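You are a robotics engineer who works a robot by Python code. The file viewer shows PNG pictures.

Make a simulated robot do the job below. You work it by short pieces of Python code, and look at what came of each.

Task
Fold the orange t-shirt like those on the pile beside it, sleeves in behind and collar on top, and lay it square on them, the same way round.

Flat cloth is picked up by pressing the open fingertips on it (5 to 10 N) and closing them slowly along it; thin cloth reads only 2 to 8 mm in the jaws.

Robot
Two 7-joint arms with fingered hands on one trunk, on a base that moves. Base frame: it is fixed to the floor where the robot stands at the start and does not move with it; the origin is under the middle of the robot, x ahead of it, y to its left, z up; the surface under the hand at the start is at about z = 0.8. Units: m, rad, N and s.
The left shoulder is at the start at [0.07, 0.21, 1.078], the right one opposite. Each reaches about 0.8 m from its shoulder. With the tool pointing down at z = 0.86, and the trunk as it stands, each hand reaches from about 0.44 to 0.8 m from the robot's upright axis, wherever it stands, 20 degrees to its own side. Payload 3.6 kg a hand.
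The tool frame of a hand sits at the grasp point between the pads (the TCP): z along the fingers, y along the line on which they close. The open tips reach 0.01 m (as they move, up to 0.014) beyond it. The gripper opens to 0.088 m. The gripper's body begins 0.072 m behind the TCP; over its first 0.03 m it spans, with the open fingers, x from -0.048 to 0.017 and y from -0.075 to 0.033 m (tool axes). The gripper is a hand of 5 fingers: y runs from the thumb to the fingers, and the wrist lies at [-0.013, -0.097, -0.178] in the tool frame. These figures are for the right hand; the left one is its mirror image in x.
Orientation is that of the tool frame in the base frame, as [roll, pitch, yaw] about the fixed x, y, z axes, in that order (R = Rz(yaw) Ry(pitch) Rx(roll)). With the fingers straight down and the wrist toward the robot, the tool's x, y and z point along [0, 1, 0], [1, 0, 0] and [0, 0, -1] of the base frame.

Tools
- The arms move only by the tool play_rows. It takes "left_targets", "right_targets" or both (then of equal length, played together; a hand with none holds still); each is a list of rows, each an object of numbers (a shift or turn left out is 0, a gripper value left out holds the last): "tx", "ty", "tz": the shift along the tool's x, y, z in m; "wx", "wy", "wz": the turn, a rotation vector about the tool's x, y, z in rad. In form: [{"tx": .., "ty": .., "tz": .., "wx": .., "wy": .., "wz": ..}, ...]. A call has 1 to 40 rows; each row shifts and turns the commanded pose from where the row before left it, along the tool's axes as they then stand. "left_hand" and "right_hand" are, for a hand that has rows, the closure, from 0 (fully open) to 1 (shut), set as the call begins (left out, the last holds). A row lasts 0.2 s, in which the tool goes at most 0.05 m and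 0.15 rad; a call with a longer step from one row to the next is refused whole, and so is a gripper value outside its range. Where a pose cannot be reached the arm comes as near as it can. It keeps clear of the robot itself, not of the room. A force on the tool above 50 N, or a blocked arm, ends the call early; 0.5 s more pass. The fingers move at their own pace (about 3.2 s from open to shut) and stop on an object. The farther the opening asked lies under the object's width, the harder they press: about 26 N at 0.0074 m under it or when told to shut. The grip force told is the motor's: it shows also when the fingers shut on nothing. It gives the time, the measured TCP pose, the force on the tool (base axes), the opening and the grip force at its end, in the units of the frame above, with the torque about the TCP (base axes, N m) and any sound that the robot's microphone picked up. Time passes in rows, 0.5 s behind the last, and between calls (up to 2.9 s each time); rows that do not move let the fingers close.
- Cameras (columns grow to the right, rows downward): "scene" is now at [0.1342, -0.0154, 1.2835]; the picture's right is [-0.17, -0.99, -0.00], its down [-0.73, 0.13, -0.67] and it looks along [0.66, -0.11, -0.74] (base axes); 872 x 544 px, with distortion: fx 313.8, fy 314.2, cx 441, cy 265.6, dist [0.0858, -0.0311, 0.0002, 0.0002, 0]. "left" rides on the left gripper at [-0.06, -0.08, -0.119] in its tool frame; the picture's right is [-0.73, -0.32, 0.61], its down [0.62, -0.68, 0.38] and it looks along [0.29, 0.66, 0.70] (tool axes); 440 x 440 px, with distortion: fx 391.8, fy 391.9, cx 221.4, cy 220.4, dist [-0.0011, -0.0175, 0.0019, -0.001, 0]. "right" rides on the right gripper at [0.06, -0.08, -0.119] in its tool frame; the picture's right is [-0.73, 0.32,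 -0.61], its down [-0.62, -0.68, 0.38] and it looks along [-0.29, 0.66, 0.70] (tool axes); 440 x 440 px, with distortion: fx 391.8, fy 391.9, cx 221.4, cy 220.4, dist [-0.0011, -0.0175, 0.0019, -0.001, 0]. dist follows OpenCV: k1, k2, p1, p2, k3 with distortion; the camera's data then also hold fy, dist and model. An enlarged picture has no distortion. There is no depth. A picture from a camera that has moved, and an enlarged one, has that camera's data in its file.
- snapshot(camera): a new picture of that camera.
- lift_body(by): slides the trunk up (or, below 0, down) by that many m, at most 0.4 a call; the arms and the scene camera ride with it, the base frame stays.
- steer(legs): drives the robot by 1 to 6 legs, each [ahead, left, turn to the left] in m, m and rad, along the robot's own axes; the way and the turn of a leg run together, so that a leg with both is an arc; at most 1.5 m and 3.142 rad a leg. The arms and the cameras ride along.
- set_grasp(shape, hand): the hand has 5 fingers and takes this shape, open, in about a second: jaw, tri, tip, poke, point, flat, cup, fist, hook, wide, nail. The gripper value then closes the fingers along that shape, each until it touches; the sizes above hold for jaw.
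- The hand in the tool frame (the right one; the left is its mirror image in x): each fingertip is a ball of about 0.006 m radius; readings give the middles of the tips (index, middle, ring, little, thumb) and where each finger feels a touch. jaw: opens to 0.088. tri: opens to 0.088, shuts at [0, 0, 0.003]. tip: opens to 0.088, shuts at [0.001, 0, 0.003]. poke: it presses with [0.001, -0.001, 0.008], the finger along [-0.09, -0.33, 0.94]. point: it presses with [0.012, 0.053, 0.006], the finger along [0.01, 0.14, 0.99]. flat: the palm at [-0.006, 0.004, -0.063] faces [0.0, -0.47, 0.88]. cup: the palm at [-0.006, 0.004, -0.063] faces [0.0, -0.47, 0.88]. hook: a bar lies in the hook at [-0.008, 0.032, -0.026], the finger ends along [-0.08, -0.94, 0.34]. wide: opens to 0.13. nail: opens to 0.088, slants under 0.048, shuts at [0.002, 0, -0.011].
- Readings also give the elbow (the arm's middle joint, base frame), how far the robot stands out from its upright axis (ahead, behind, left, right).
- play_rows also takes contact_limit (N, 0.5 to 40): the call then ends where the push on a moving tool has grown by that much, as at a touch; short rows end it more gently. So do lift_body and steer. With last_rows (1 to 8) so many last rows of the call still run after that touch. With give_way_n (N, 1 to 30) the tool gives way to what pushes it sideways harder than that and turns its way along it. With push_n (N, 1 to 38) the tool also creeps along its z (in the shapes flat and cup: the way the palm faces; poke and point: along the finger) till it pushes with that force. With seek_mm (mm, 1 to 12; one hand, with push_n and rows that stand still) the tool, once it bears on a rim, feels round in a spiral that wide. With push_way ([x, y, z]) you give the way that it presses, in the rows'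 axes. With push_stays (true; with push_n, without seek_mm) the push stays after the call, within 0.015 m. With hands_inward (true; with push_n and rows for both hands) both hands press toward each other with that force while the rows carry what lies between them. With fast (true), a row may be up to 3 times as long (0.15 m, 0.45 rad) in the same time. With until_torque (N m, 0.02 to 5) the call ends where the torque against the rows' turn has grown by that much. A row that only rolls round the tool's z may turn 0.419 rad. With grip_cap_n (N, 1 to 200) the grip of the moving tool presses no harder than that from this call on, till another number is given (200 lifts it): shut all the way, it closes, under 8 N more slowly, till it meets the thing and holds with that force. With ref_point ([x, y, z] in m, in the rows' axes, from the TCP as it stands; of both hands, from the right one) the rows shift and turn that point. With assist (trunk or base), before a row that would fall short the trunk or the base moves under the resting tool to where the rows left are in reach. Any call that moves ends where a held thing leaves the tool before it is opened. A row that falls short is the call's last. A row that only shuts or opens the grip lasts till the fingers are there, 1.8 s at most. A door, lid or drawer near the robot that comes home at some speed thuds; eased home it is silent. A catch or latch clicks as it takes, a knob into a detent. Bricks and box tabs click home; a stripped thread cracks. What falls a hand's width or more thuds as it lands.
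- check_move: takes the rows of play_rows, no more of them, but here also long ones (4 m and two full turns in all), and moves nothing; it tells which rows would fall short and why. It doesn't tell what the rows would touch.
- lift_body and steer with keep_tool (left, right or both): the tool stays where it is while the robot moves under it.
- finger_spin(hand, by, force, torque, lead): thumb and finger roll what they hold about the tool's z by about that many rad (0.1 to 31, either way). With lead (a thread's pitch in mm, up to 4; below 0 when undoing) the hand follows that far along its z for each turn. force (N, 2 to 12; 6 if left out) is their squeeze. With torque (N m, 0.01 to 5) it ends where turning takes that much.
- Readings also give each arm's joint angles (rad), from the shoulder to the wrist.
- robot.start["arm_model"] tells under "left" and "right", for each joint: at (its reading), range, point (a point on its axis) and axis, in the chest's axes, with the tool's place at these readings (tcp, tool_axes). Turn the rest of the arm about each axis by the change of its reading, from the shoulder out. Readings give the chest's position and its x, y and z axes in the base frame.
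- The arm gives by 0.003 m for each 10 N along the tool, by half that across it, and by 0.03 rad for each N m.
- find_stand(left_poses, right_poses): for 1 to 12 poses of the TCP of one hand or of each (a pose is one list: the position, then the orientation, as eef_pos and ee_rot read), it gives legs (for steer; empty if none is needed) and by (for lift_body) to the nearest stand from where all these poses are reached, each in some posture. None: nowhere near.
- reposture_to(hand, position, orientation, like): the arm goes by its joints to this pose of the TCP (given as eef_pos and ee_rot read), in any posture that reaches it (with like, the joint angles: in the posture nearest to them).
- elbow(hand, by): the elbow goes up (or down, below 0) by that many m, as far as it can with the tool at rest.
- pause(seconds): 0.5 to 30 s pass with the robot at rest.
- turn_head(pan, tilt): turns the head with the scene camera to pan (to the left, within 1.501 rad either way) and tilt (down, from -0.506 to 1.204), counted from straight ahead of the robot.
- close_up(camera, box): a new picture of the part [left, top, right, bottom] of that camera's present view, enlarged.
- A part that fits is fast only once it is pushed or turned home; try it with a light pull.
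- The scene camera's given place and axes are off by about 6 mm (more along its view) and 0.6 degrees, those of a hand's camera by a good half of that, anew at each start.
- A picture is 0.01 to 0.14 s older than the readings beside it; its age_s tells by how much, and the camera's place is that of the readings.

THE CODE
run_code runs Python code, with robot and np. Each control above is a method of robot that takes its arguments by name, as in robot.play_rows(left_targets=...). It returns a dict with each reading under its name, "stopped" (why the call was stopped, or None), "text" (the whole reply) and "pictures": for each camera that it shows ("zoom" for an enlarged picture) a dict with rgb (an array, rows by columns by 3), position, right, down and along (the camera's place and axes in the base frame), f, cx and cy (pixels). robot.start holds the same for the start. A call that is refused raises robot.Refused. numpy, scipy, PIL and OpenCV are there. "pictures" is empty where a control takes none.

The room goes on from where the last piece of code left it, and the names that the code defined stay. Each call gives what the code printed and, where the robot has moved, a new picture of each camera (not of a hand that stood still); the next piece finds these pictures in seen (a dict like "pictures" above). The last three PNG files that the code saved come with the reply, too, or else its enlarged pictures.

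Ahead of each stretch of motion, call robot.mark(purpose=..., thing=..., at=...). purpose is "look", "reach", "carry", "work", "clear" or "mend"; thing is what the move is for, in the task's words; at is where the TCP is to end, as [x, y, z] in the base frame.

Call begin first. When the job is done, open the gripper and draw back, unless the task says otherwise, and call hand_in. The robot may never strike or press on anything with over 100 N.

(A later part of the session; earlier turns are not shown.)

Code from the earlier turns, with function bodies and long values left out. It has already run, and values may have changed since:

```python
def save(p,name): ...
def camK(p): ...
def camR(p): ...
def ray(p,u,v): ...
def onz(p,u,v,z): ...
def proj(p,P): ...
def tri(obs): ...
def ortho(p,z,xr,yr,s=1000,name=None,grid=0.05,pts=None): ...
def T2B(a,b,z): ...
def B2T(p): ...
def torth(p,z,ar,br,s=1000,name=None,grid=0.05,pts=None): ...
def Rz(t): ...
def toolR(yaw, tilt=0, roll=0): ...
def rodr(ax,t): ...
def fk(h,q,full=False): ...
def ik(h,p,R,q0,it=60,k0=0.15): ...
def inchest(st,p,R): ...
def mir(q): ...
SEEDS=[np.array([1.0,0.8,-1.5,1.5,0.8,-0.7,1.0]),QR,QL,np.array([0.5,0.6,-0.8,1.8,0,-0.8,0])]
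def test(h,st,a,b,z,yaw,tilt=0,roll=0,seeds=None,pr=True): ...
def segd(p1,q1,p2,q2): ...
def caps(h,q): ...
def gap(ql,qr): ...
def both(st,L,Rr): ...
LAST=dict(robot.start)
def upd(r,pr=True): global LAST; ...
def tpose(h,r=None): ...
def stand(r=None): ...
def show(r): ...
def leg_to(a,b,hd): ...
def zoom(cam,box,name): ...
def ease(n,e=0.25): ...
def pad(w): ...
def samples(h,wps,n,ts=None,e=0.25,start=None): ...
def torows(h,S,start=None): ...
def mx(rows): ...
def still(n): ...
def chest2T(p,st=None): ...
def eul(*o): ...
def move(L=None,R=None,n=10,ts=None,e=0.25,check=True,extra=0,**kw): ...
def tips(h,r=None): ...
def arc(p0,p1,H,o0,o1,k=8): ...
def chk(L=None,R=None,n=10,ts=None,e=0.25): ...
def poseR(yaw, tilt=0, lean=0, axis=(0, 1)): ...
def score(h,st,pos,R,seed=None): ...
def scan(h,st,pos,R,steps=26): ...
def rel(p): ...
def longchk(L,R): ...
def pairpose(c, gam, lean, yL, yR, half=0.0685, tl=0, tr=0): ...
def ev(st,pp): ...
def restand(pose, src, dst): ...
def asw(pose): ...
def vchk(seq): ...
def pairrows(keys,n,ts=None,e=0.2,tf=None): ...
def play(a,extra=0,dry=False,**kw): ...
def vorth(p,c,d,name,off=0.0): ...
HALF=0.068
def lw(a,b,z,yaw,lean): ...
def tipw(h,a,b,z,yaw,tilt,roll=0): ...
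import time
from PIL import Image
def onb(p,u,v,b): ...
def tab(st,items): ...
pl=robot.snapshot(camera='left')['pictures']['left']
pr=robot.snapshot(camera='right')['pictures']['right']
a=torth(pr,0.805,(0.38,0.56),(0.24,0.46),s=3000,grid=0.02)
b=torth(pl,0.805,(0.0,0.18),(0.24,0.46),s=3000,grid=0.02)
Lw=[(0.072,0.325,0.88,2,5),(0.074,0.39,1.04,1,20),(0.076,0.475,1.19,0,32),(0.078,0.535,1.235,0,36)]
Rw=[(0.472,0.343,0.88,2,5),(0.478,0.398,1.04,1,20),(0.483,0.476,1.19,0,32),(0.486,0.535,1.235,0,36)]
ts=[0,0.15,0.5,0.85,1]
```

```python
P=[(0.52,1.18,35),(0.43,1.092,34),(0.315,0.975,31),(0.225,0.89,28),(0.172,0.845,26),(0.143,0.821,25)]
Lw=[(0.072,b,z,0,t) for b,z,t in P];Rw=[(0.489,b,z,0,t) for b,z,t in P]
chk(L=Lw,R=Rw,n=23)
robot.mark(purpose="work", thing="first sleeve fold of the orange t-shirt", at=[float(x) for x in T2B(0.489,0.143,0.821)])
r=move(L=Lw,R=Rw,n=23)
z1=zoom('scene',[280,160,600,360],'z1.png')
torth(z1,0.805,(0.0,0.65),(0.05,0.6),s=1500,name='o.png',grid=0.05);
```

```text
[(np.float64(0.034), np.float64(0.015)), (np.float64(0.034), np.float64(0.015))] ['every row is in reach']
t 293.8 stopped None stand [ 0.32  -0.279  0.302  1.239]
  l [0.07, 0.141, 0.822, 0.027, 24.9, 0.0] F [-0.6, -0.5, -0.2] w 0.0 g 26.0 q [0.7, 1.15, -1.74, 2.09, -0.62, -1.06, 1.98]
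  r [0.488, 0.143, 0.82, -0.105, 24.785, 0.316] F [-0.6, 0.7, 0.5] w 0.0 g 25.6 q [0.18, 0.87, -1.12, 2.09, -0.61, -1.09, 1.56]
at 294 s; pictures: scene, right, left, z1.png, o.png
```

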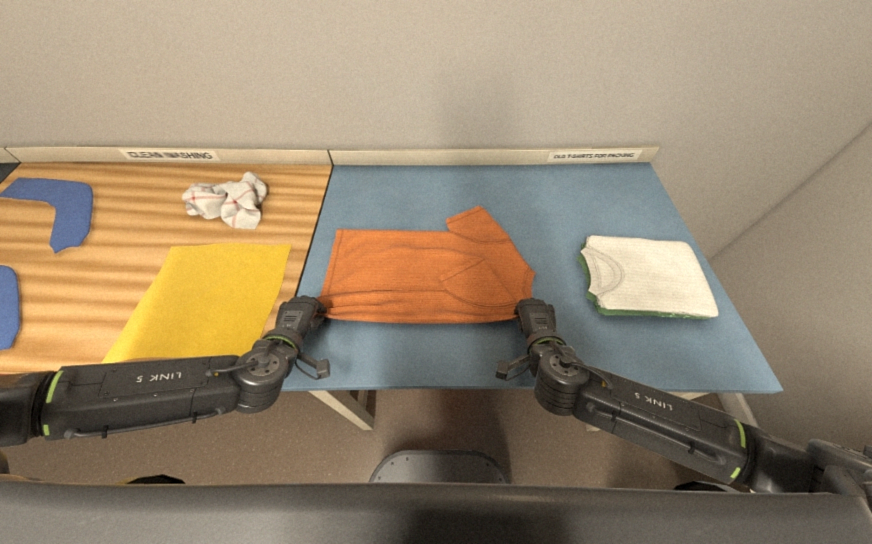

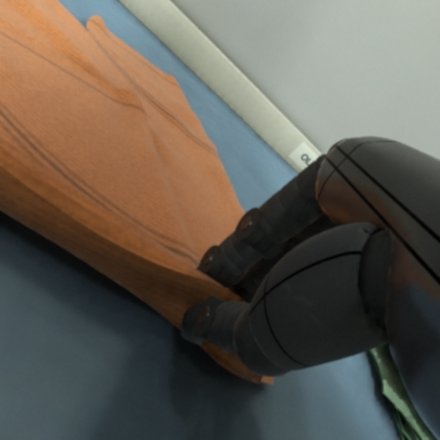

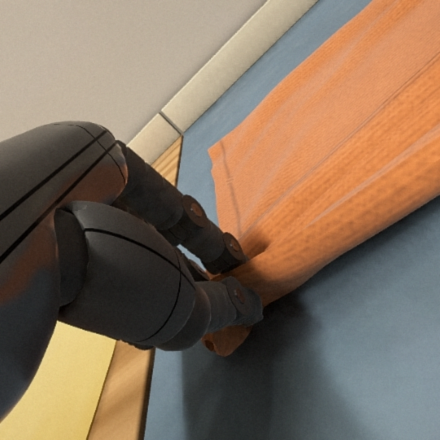

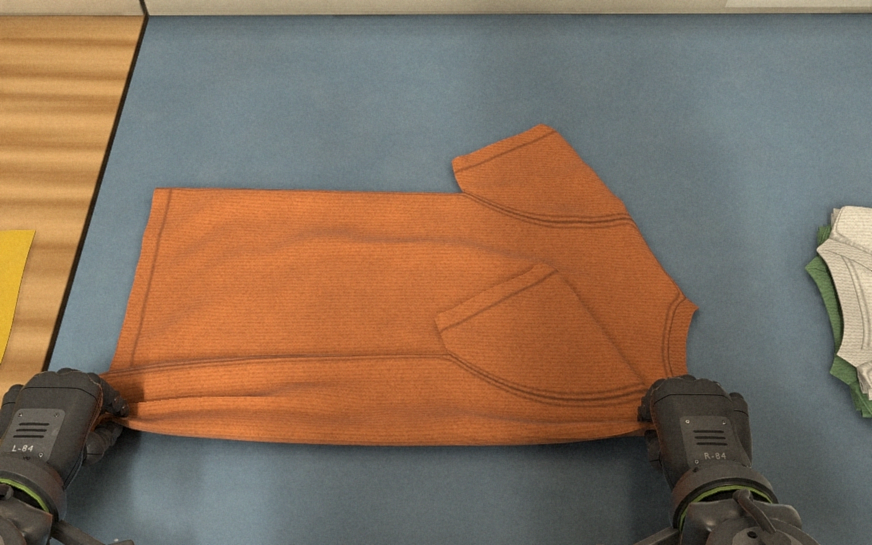

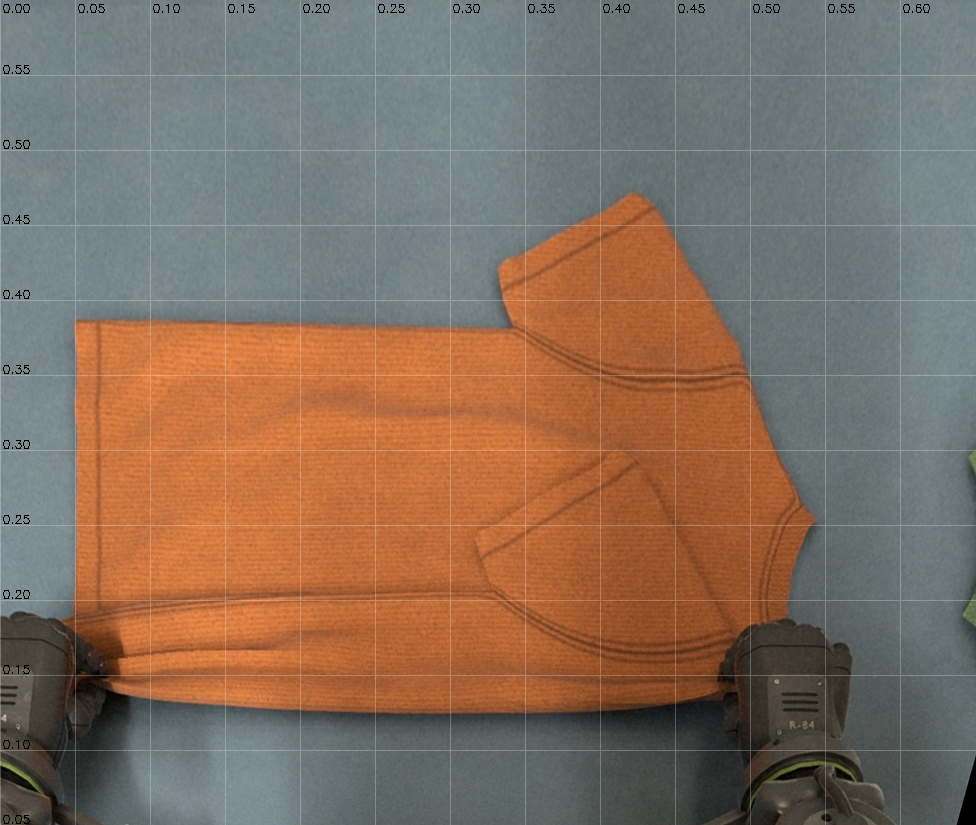

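```python
tab((0.32,-0.279,0.3,1.18),[('slv','right',(0.42,0.455,0.812),(0,0)),('slv','right',(0.42,0.455,0.812),(0,5)),('hem','left',(0.085,0.375,0.812),(0,0)),('end','right',(0.42,0.16,0.83),(0,25)),('end','right',(0.42,0.10,0.83),(0,25))])
Lw=[(0.07,0.115,0.821,0,23),(0.07,0.085,0.823,0,19),(0.07,0.082,0.86,0,14),(0.074,0.17,0.905,0,10),(0.081,0.30,0.92,0,4),(0.084,0.365,0.92,0,0)]
Rw=[(0.489,0.115,0.821,0,23),(0.489,0.085,0.823,0,19),(0.487,0.085,0.86,2,14),(0.47,0.19,0.895,4,12),(0.435,0.36,0.915,2,6),(0.422,0.44,0.92,0,3)]
ts=[0,0.12,0.25,0.38,0.6,0.85,1]
chk(L=Lw,R=Rw,n=22,ts=ts,e=0.15)
```

```text
stand (0.32, -0.279, 0.3, 1.18)
  slv            r (0.42, 0.455, 0.812) (0, 0) -1.00 q4=-0.12
  slv            r (0.42, 0.455, 0.812) (0, 5) 0.15 q4=0.45
  hem            l (0.085, 0.375, 0.812) (0, 0) 0.72 q4=1.20
  end            r (0.42, 0.16, 0.83) (0, 25) 0.32 q4=2.20
  end            r (0.42, 0.1, 0.83) (0, 25) 0.18 q4=2.33
[(np.float64(0.029), np.float64(0.038)), (np.float64(0.039), np.float64(0.044))] ['every row is in reach']
at 298 s; pictures: scene
```

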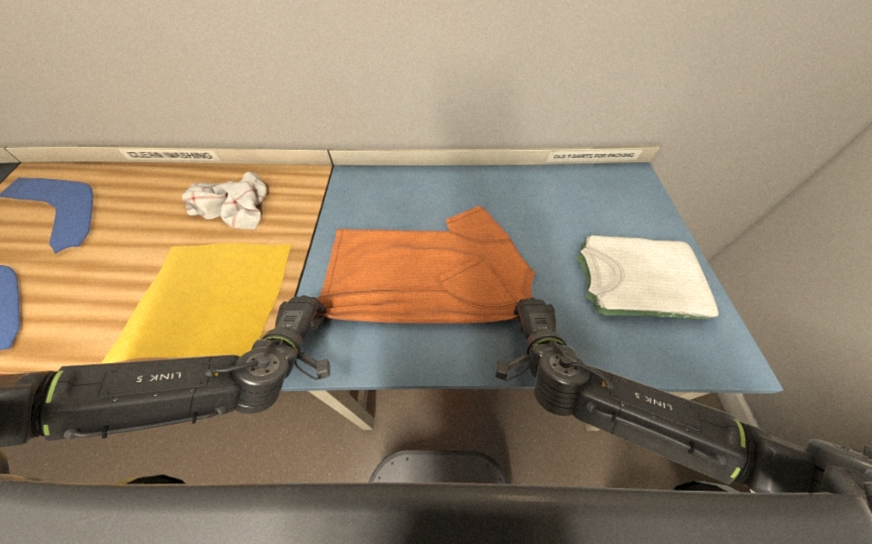

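```python
robot.mark(purpose="clear", thing="orange t-shirt", at=[float(x) for x in T2B(0.489,0.085,0.823)])
r=upd(robot.play_rows(left_targets=still(4),right_targets=still(4),left_hand=0.62,right_hand=0.62))
r=move(L=[(0.07,0.115,0.821,0,21),(0.07,0.08,0.822,0,15)],R=[(0.489,0.115,0.821,0,21),(0.489,0.08,0.822,0,15)],n=7)
robot.mark(purpose="reach", thing="far hem corner and sleeve of the orange t-shirt", at=[float(x) for x in T2B(0.42,0.45,0.815)])
Lw=[(0.07,0.082,0.86,0,13),(0.074,0.16,0.895,0,9),(0.081,0.275,0.89,0,3),(0.084,0.328,0.868,0,0)]
Rw=[(0.487,0.085,0.86,2,13),(0.47,0.18,0.89,4,12),(0.435,0.335,0.89,2,6),(0.422,0.402,0.868,0,3)]
ts=[0,0.16,0.45,0.82,1]
chk(L=Lw,R=Rw,n=14,ts=ts)
r=move(L=Lw,R=Rw,n=14,ts=ts,left_hand=0.45,right_hand=0.45)
z1=zoom('scene',[280,160,600,360],'z1.png')
torth(z1,0.805,(0.0,0.65),(0.05,0.6),s=1500,name='o.png',grid=0.05);
```

```text
t 299.6 stopped None stand [ 0.32  -0.279  0.302  1.239]
  l [0.07, 0.141, 0.822, 0.027, 24.9, 0.0] F [-0.8, -0.5, -0.2] w 0.0353 g 0.0 q [0.7, 1.15, -1.74, 2.08, -0.62, -1.06, 1.98]
  r [0.488, 0.143, 0.821, -0.105, 24.785, 0.316] F [-1.2, 0.7, 2.4] w 0.0329 g 0.1 q [0.18, 0.87, -1.12, 2.09, -0.6, -1.09, 1.56]
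t 301.6 stopped None stand [ 0.32  -0.279  0.302  1.237]
  l [0.07, 0.081, 0.823, 0.039, 14.873, 0.178] F [0.0, -0.2, 0.0] w 0.0353 g 0.1 q [0.67, 1.25, -1.76, 2.26, -0.48, -1.08, 1.87]
  r [0.488, 0.081, 0.821, 0.017, 15.389, -0.178] F [-1.0, 0.1, 0.7] w 0.0354 g 0.0 q [0.13, 0.94, -1.16, 2.26, -0.47, -1.21, 1.49]
[(np.float64(0.033), np.float64(0.026)), (np.float64(0.041), np.float64(0.033))] ['every row is in reach']
t 305.1 stopped None stand [ 0.32  -0.279  0.302  1.237]
  l [0.085, 0.328, 0.869, -0.202, 0.023, 0.115] F [0.0, 0.0, 0.6] w 0.0464 g 0.0 q [1.18, 0.81, -1.61, 1.52, 0.72, -0.83, 1.06]
  r [0.422, 0.401, 0.867, -0.076, 2.899, -0.229] F [-0.5, -0.3, 0.5] w 0.0469 g 0.1 q [0.93, 0.28, -1.02, 1.08, 0.4, -1.01, 0.79]
at 305 s; pictures: scene, right, left, z1.png, o.png
```

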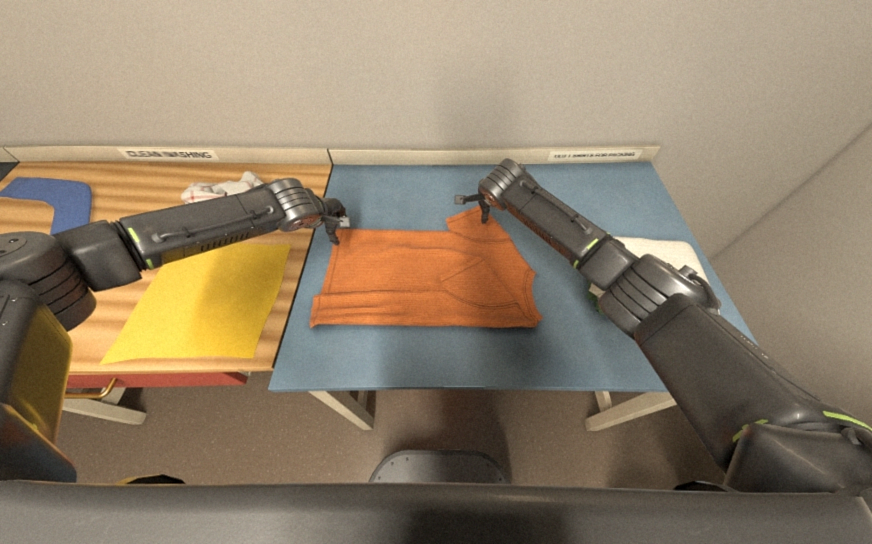

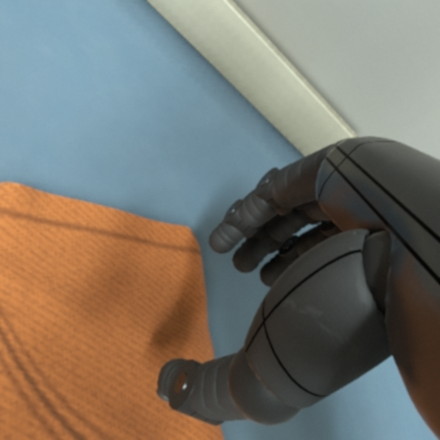

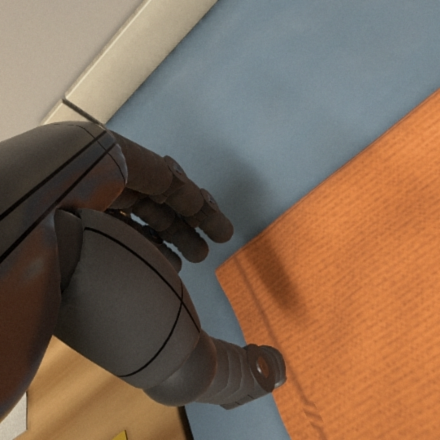

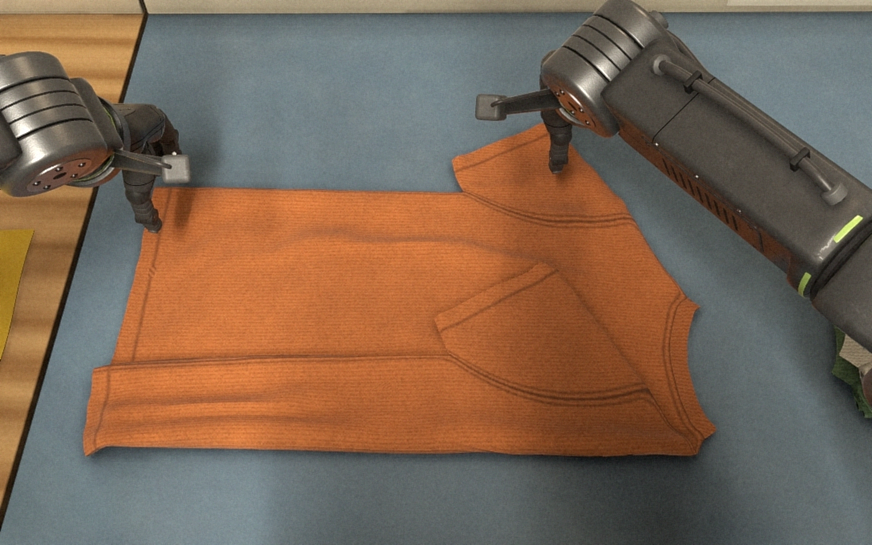

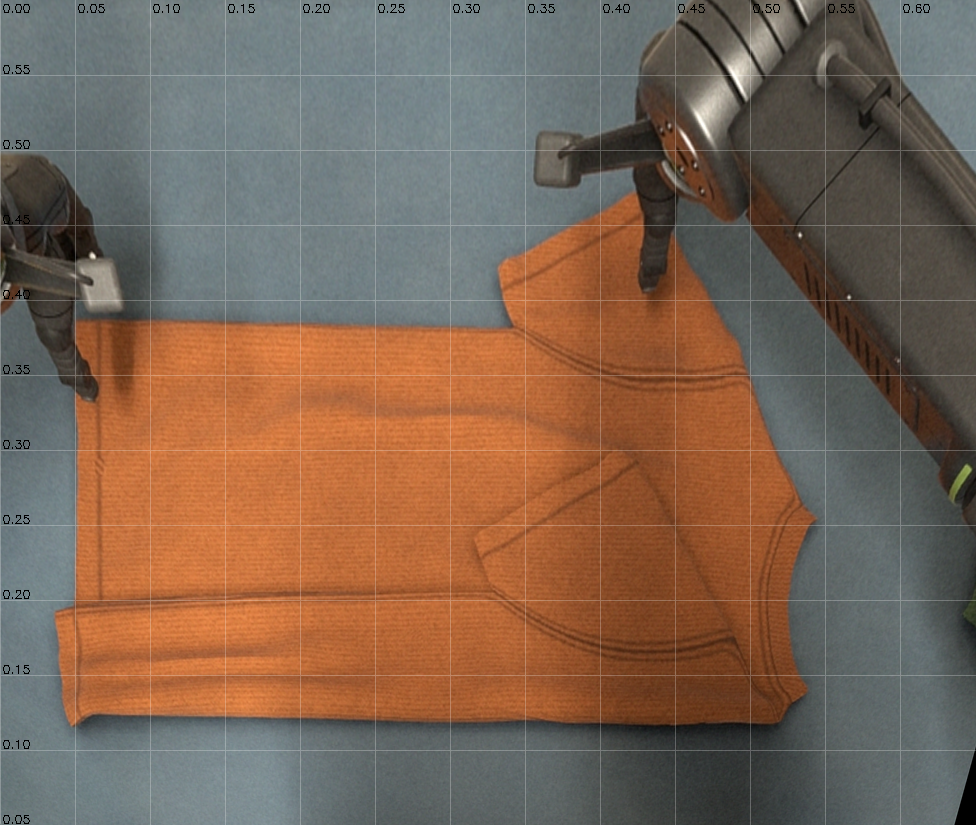

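```python
r=upd(robot.steer(legs=[[0.047,0,0]]))
pl=robot.snapshot(camera='left')['pictures']['left'];pr=robot.snapshot(camera='right')['pictures']['right']
a=torth(pr,0.805,(0.33,0.51),(0.33,0.55),s=3000,grid=0.02)
b=torth(pl,0.805,(0.0,0.18),(0.28,0.50),s=3000,grid=0.02)
Image.fromarray(np.hstack([b[:660],a[:660]])).save('o.png')
print([np.round(t,3) for t in tips('left')]);print([np.round(t,3) for t in tips('right')])
```

```text
t 306.8 stopped None stand [ 0.32  -0.225 -0.386  1.237]
  l [0.084, 0.374, 0.868, -0.087, -0.034, 0.115] F [0.1, 0.2, 0.2] w 0.0464 g 0.1 q [1.18, 0.81, -1.61, 1.52, 0.72, -0.83, 1.06]
  r [0.422, 0.448, 0.868, -0.075, 3.013, -0.23] F [0.1, -0.3, -0.4] w 0.0469 g 0.0 q [0.93, 0.28, -1.02, 1.08, 0.4, -1.01, 0.79]
[array([0.09 , 0.405, 0.865]), array([0.075, 0.405, 0.866]), array([0.062, 0.406, 0.867]), array([0.048, 0.406, 0.88 ]), array([0.084, 0.343, 0.866])]
[array([0.417, 0.478, 0.866]), array([0.432, 0.479, 0.865]), array([0.446, 0.479, 0.87 ]), array([0.458, 0.48 , 0.88 ]), array([0.422, 0.417, 0.864])]
at 307 s; pictures: scene, right, left, o.png
```

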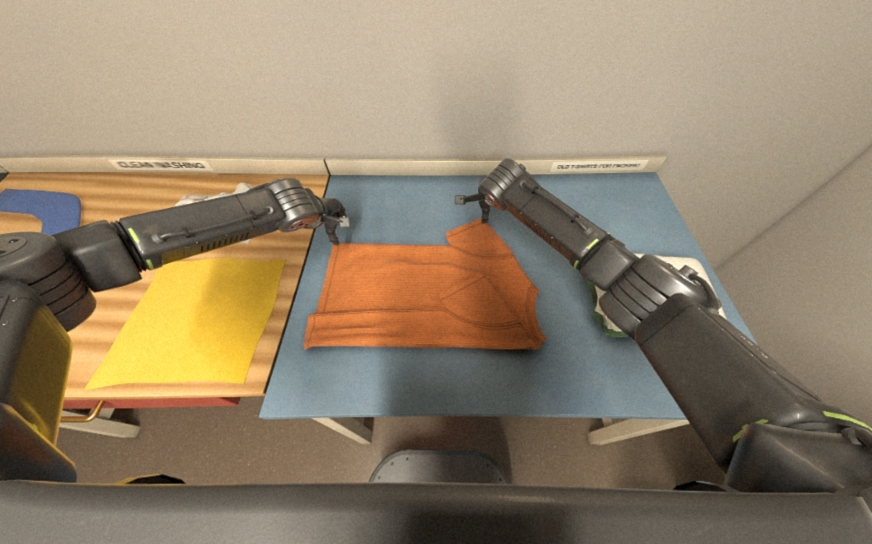

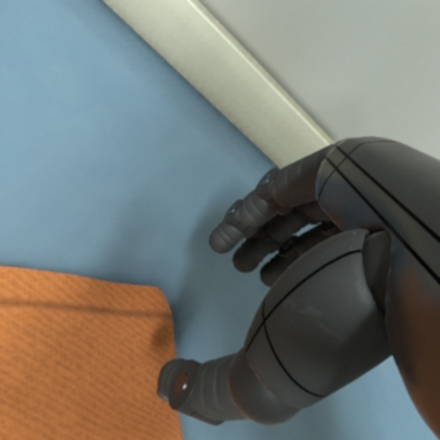

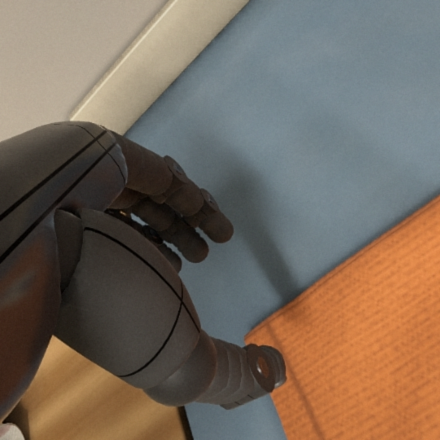

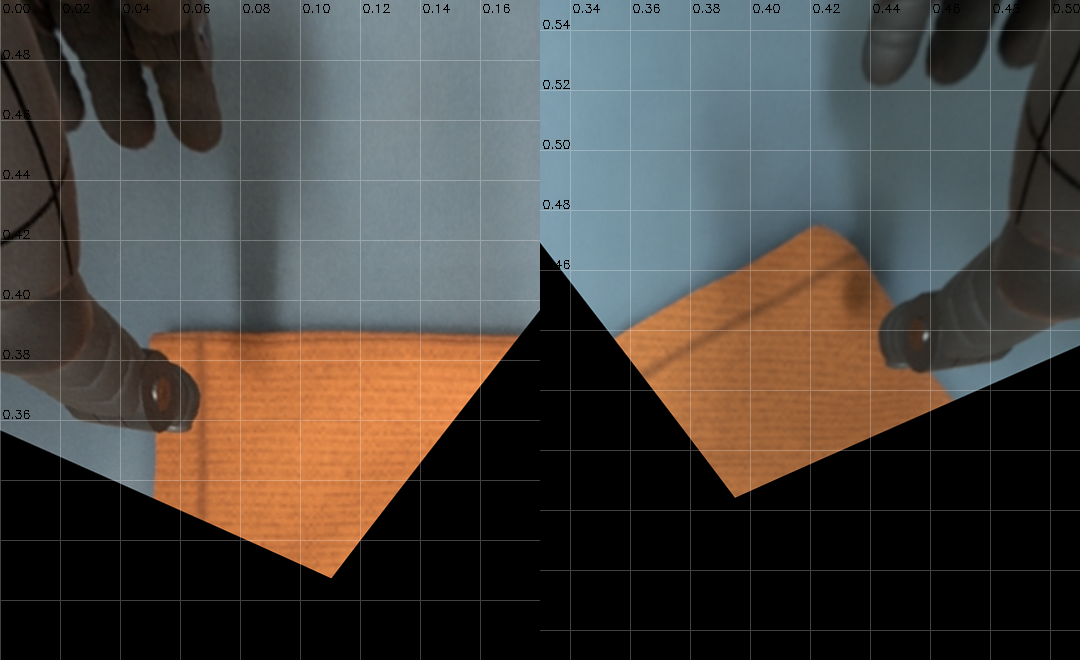

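```python
r=move(L=[(0.08,0.377,0.817,0,0)],R=[(0.42,0.456,0.817,0,2)],n=5)
r=upd(robot.play_rows(left_targets=still(6),right_targets=still(6),push_n=7))
r=upd(robot.play_rows(left_targets=still(11),right_targets=still(11),push_n=7,left_hand=1.0,right_hand=1.0))
z1=zoom('scene',[280,180,600,380],'z1.png')
torth(z1,0.805,(0.0,0.65),(0.05,0.6),s=1500,name='o.png',grid=0.05);
```

```text
t 308.5 stopped None stand [ 0.32  -0.225 -0.386  1.237]
  l [0.08, 0.378, 0.816, -0.087, -0.034, 0.115] F [-0.1, -0.3, 0.7] w 0.0464 g 0.2 q [1.09, 0.75, -1.6, 1.37, 0.66, -0.72, 1.07]
  r [0.42, 0.457, 0.817, -0.021, 2.211, -0.229] F [-0.9, -0.3, 0.2] w 0.0469 g 0.1 q [0.92, 0.17, -1.03, 0.82, 0.39, -0.83, 0.75]
t 310.1 stopped None stand [ 0.32  -0.225 -0.386  1.237]
  l [0.08, 0.378, 0.811, -0.202, -0.206, 0.115] F [0.4, 0.1, 8.1] w 0.0488 g 0.0 q [1.08, 0.73, -1.6, 1.34, 0.66, -0.71, 1.06]
  r [0.42, 0.457, 0.813, -0.026, 1.81, -0.115] F [0.6, -0.3, 6.4] w 0.0482 g 0.0 q [0.92, 0.16, -1.03, 0.78, 0.4, -0.81, 0.73]
t 314.7 stopped None stand [ 0.32  -0.225 -0.386  1.237]
  l [0.08, 0.377, 0.811, -0.202, 0.091, -0.0] F [-0.4, -0.5, 6.5] w 0.0 g 26.4 q [1.07, 0.73, -1.6, 1.34, 0.65, -0.7, 1.06]
  r [0.42, 0.456, 0.812, -0.026, 2.097, -0.115] F [-2.1, 0.7, 7.0] w 0.0 g 26.1 q [0.92, 0.15, -1.03, 0.78, 0.39, -0.81, 0.74]
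at 315 s; pictures: scene, right, left, z1.png, o.png
```

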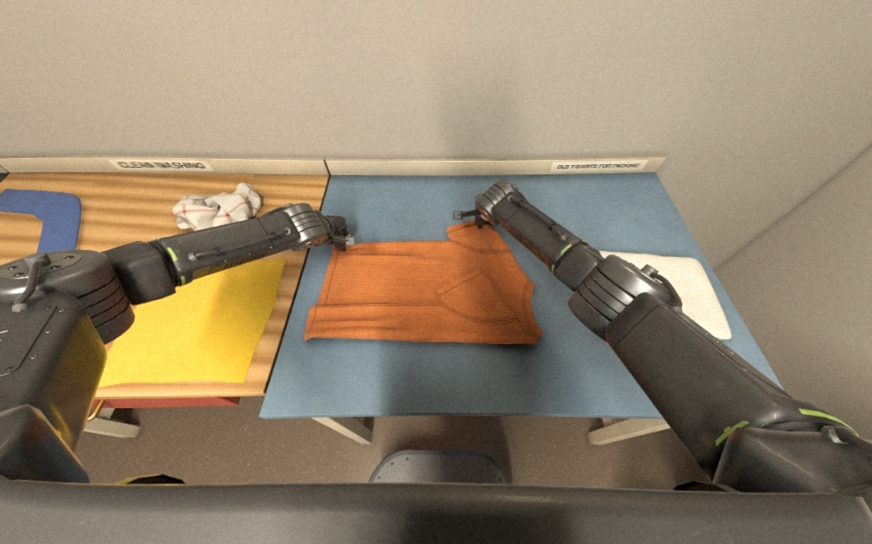

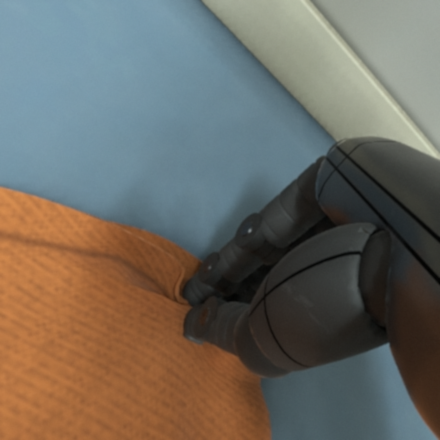

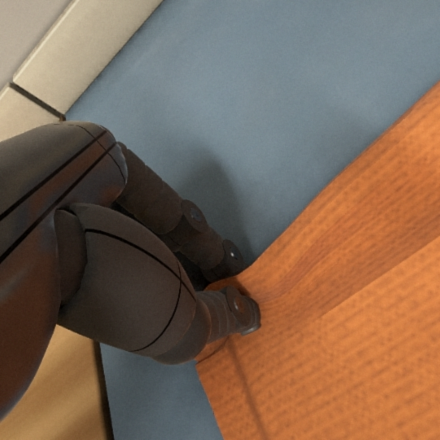

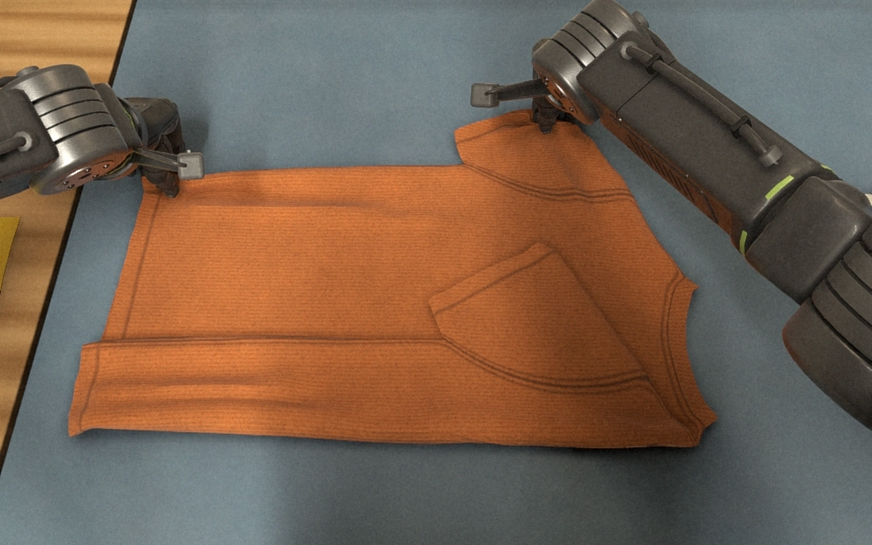

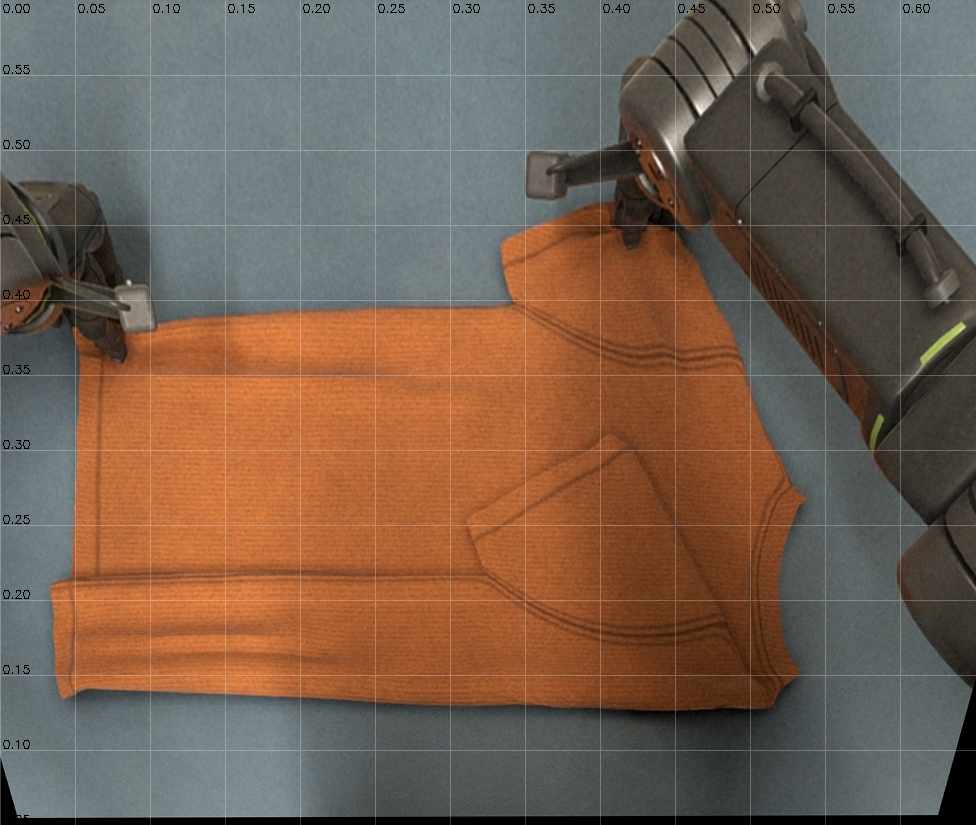

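```python
Lw=arc((0.08,0.377,0.811),(0.081,0.302,0.829),0.035,(0,0),(0,25))
Rw=arc((0.42,0.456,0.812),(0.418,0.203,0.833),0.095,(0,2),(0,25))
ts=np.linspace(0,1,9)
chk(L=Lw,R=Rw,n=18,ts=ts)
robot.mark(purpose="work", thing="second sleeve fold of the orange t-shirt", at=[float(x) for x in T2B(0.418,0.203,0.833)])
r=move(L=Lw,R=Rw,n=18,ts=ts)
z1=zoom('scene',[280,200,600,400],'z1.png')
torth(z1,0.808,(0.0,0.65),(0.05,0.45),s=1500,name='o.png',grid=0.05);
```

```text
[(np.float64(0.009), np.float64(0.031)), (np.float64(0.028), np.float64(0.028))] ['every row is in reach']
t 321.6 stopped None stand [ 0.32  -0.225 -0.386  1.238]
  l [0.081, 0.302, 0.826, -0.03, 24.786, 0.0] F [-0.4, -0.2, 0.4] w 0.0 g 26.3 q [0.7, 0.97, -1.45, 1.8, -0.37, -0.84, 1.75]
  r [0.418, 0.203, 0.83, -0.104, 24.671, 0.315] F [-0.6, 0.6, 0.3] w 0.0 g 26.0 q [0.23, 0.64, -1.14, 2.05, -0.58, -1.2, 1.4]
at 322 s; pictures: scene, right, left, z1.png, o.png
```

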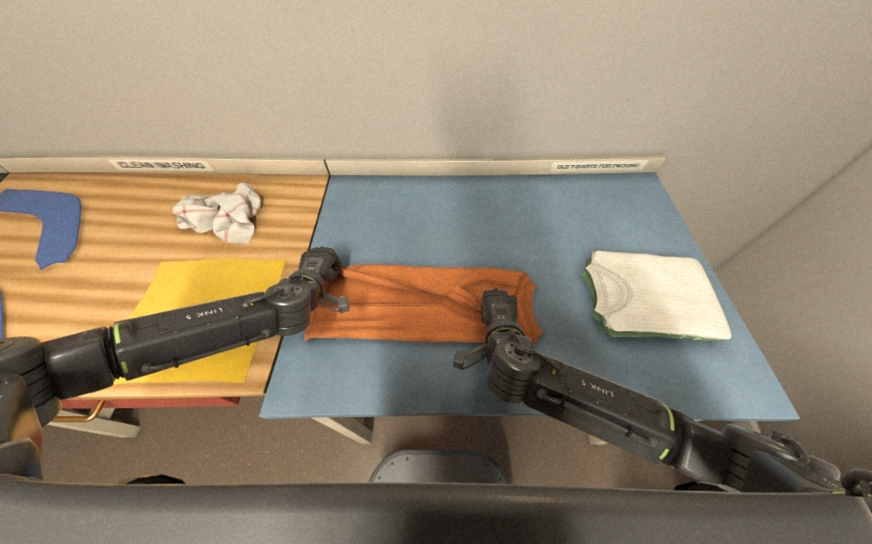

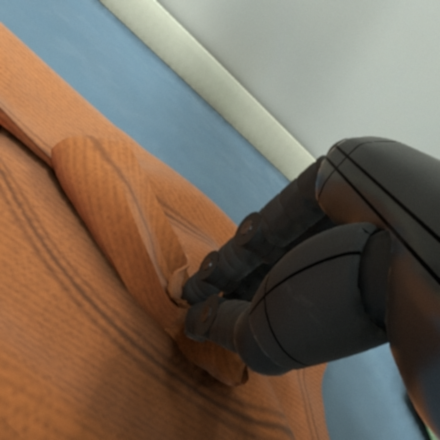

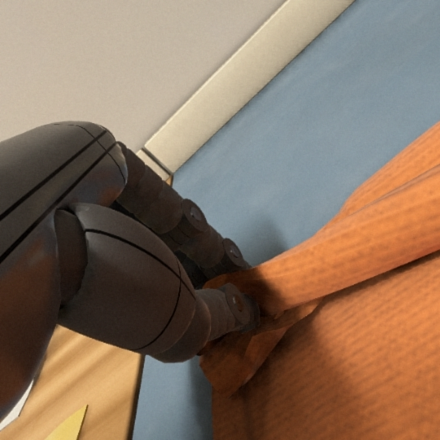

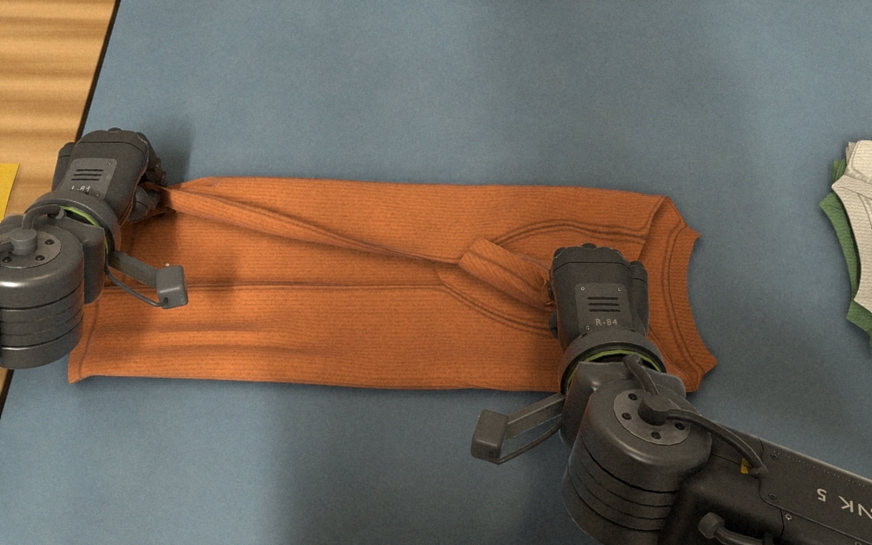

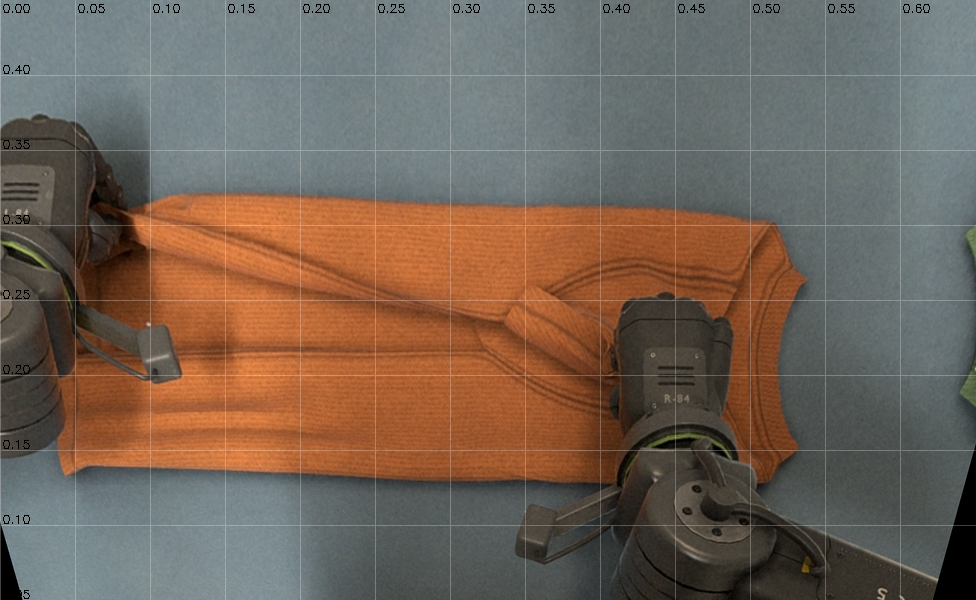

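```python
robot.mark(purpose="clear", thing="orange t-shirt", at=[float(x) for x in T2B(0.41,0.13,0.875)])
r=move(L=[(0.081,0.304,0.826,0,25)],R=[(0.418,0.212,0.83,0,25)],n=4,left_hand=0.62,right_hand=0.62)
Lw=[(0.081,0.275,0.824,0,19),(0.081,0.235,0.823,0,14),(0.081,0.215,0.835,0,12),(0.081,0.205,0.875,0,10)]
Rw=[(0.416,0.18,0.827,0,18),(0.412,0.14,0.826,0,12),(0.41,0.128,0.838,0,10),(0.41,0.135,0.875,0,8)]
ts=[0,0.3,0.6,0.78,1]
chk(L=Lw,R=Rw,n=12,ts=ts,e=0.15)
r=move(L=Lw,R=Rw,n=12,ts=ts,e=0.15)
z1=zoom('scene',[280,200,600,400],'z1.png')
torth(z1,0.808,(0.0,0.65),(0.05,0.45),s=1500,name='o.png',grid=0.05);
```

```text
t 322.8 stopped None stand [ 0.32  -0.225 -0.386  1.238]
  l [0.081, 0.304, 0.826, 0.027, 25.187, 0.0] F [-0.4, -0.2, -0.2] w 0.0313 g 0.1 q [0.7, 0.96, -1.44, 1.79, -0.38, -0.84, 1.75]
  r [0.419, 0.212, 0.83, 0.219, 25.072, -0.316] F [-1.1, 0.4, 0.8] w 0.033 g 0.1 q [0.24, 0.64, -1.13, 2.02, -0.58, -1.19, 1.4]
[(np.float64(0.018), np.float64(0.034)), (np.float64(0.016), np.float64(0.039))] ['every row is in reach']
t 325.9 stopped None stand [ 0.32  -0.225 -0.386  1.238]
  l [0.081, 0.205, 0.875, 0.219, 9.889, -0.116] F [-0.1, 0.1, -0.3] w 0.0317 g 0.1 q [0.78, 1.2, -1.48, 2.24, 0.05, -1.03, 1.51]
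  r [0.409, 0.135, 0.875, -0.185, 7.998, 0.289] F [-1.6, 0.6, 0.3] w 0.0335 g 0.1 q [-0.18, 0.34, -0.66, 2.35, -0.36, -1.41, 0.72]
at 326 s; pictures: scene, right, left, z1.png, o.png
```

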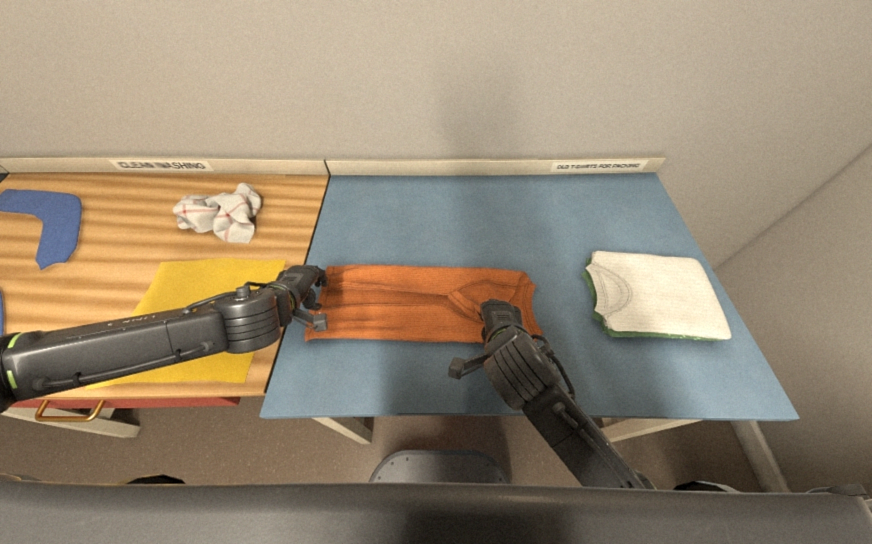

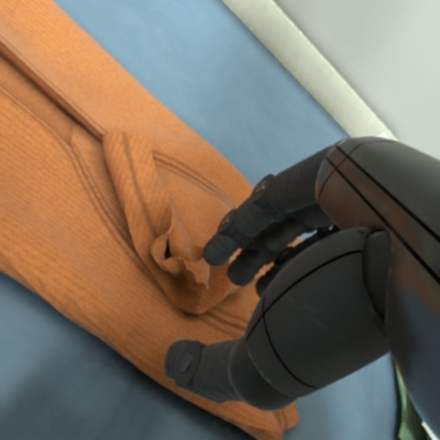

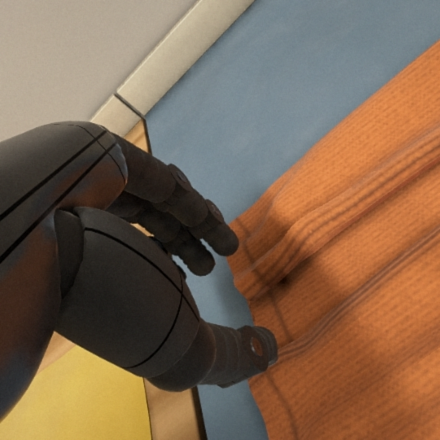

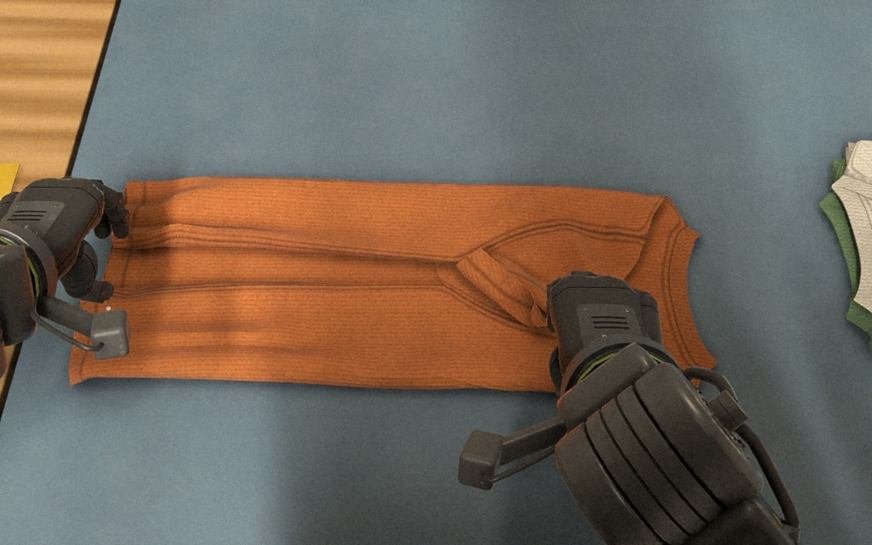

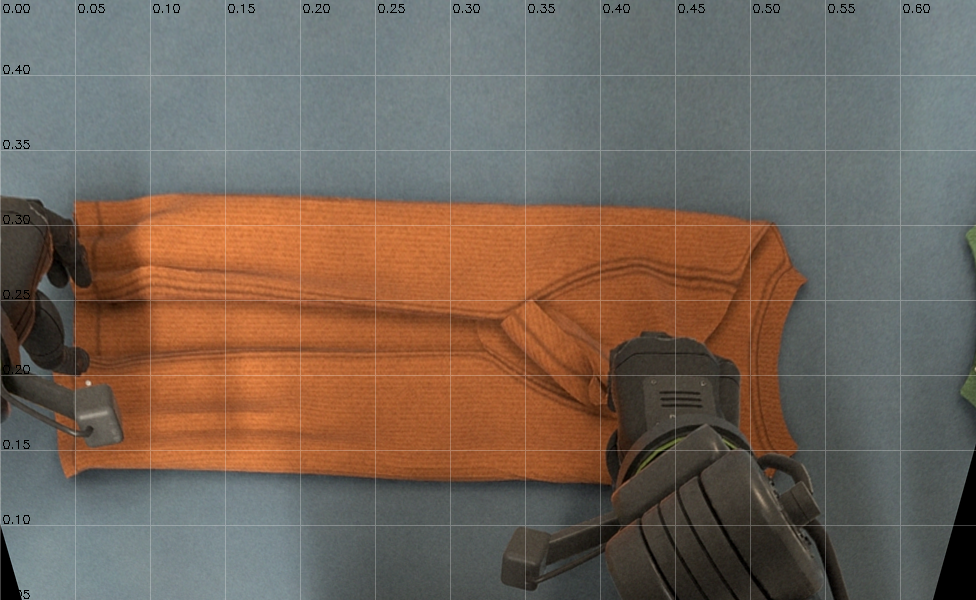

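```python
z2=zoom('right',[80,110,300,330],'z2.png')
z3=zoom('left',[200,130,420,390],'z3.png')
print(HALF,SEEDS,LAST['right_elbow'],B2T(LAST['right_elbow']),B2T(LAST['left_elbow']))
```

```text
0.068 [array([ 1. ,  0.8, -1.5,  1.5,  0.8, -0.7,  1. ]), array([ 0.202,  1.944,  0.11 ,  2.086,  1.709, -1.101,  0.585]), array([ 2.587,  0.482, -2.046,  1.909,  1.798, -1.194,  1.307]), array([ 0.5,  0.6, -0.8,  1.8,  0. , -0.8,  0. ])] [0.117, -0.353, 0.943] [ 0.61673777 -0.1859987   0.943     ] [-0.16451965 -0.06150841  1.141     ]
at 326 s; pictures: z2.png, z3.png
```

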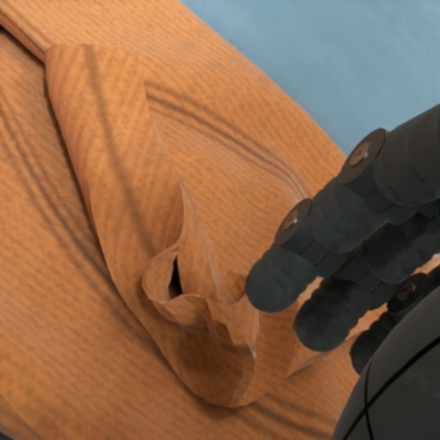

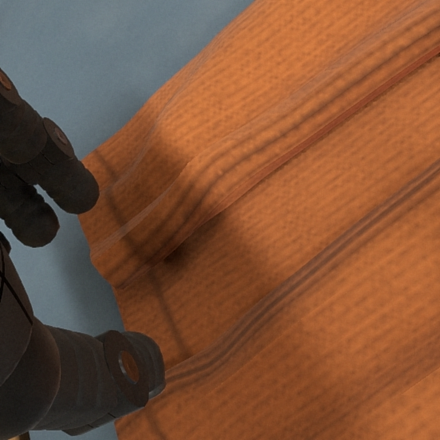

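```python
ps=robot.snapshot(camera='scene')['pictures']['scene']
for uv in [(722,430),(760,480)]: print('floor',np.round(B2T(onz(ps,*uv,0.0)),2))
def pr2(a,bc,z,lean,yL=-90,yR=90,hL=0.063,hR=0.068):
    # lean>0: tops lean to +a ; L far, R near
    return [(np.array([a,bc+hL,z]),poseR(yL,0,lean)),(np.array([a,bc-hR,z]),poseR(yR,0,lean))]
print(B2T(T2B(0,0,0)+poseR(-90,0,20)@np.array([0,0,-1.])))
def margins(st,keys,**k):
    out=[]
    for K in keys:
        pp=pr2(*K,**k);out.append([scan(h,st,p[0],p[1],steps=20)[0] for h,p in zip(('left','right'),pp)])
    return np.array(out)
KA=[(0.06,0.232,0.812,0),(0.29,0.226,0.98,10),(0.50,0.219,0.835,25),(0.50,0.219,0.812,0),(0.47,0.23,1.10,0)]
t0=time.time()
for st in [(0.22,-0.225,-18,1.18),(0.27,-0.225,-18,1.238),(0.22,-0.225,-18,1.238),(0.27,-0.225,-8,1.238),(0.32,-0.225,0,1.238),(0.32,-0.225,-15,1.238)]:
    print(st,np.round(margins(st,KA).T,2).tolist())
print(time.time()-t0)
```

```text
floor [ 1.42  0.09 -0.  ]
floor [ 1.48 -0.07 -0.  ]
[3.42020143e-01 1.25601955e-18 9.39692621e-01]
(0.22, -0.225, -18, 1.18) [[0.7, 0.56, -1.0, 0.42, 0.52], [0.14, 0.63, 0.26, 0.54, 0.25]]
(0.27, -0.225, -18, 1.238) [[0.63, 0.59, 0.21, 0.54, 0.61], [-0.1, 0.7, 0.36, 0.65, 0.42]]
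(0.22, -0.225, -18, 1.238) [[0.7, 0.6, -1.0, 0.31, 0.58], [0.1, 0.67, 0.25, 0.6, 0.36]]
(0.27, -0.225, -8, 1.238) [[0.59, 0.58, -1.0, 0.18, 0.49], [0.14, 0.54, 0.53, 0.7, 0.44]]
(0.32, -0.225, 0, 1.238) [[0.46, 0.55, -1.0, 0.13, 0.43], [0.13, 0.47, 0.69, 0.69, 0.36]]
(0.32, -0.225, -15, 1.238) [[0.54, 0.56, 0.36, 0.64, 0.6], [-0.37, 0.71, 0.6, 0.68, 0.49]]
0.7017879486083984
at 326 s; pictures: none, as the robot has not moved
```

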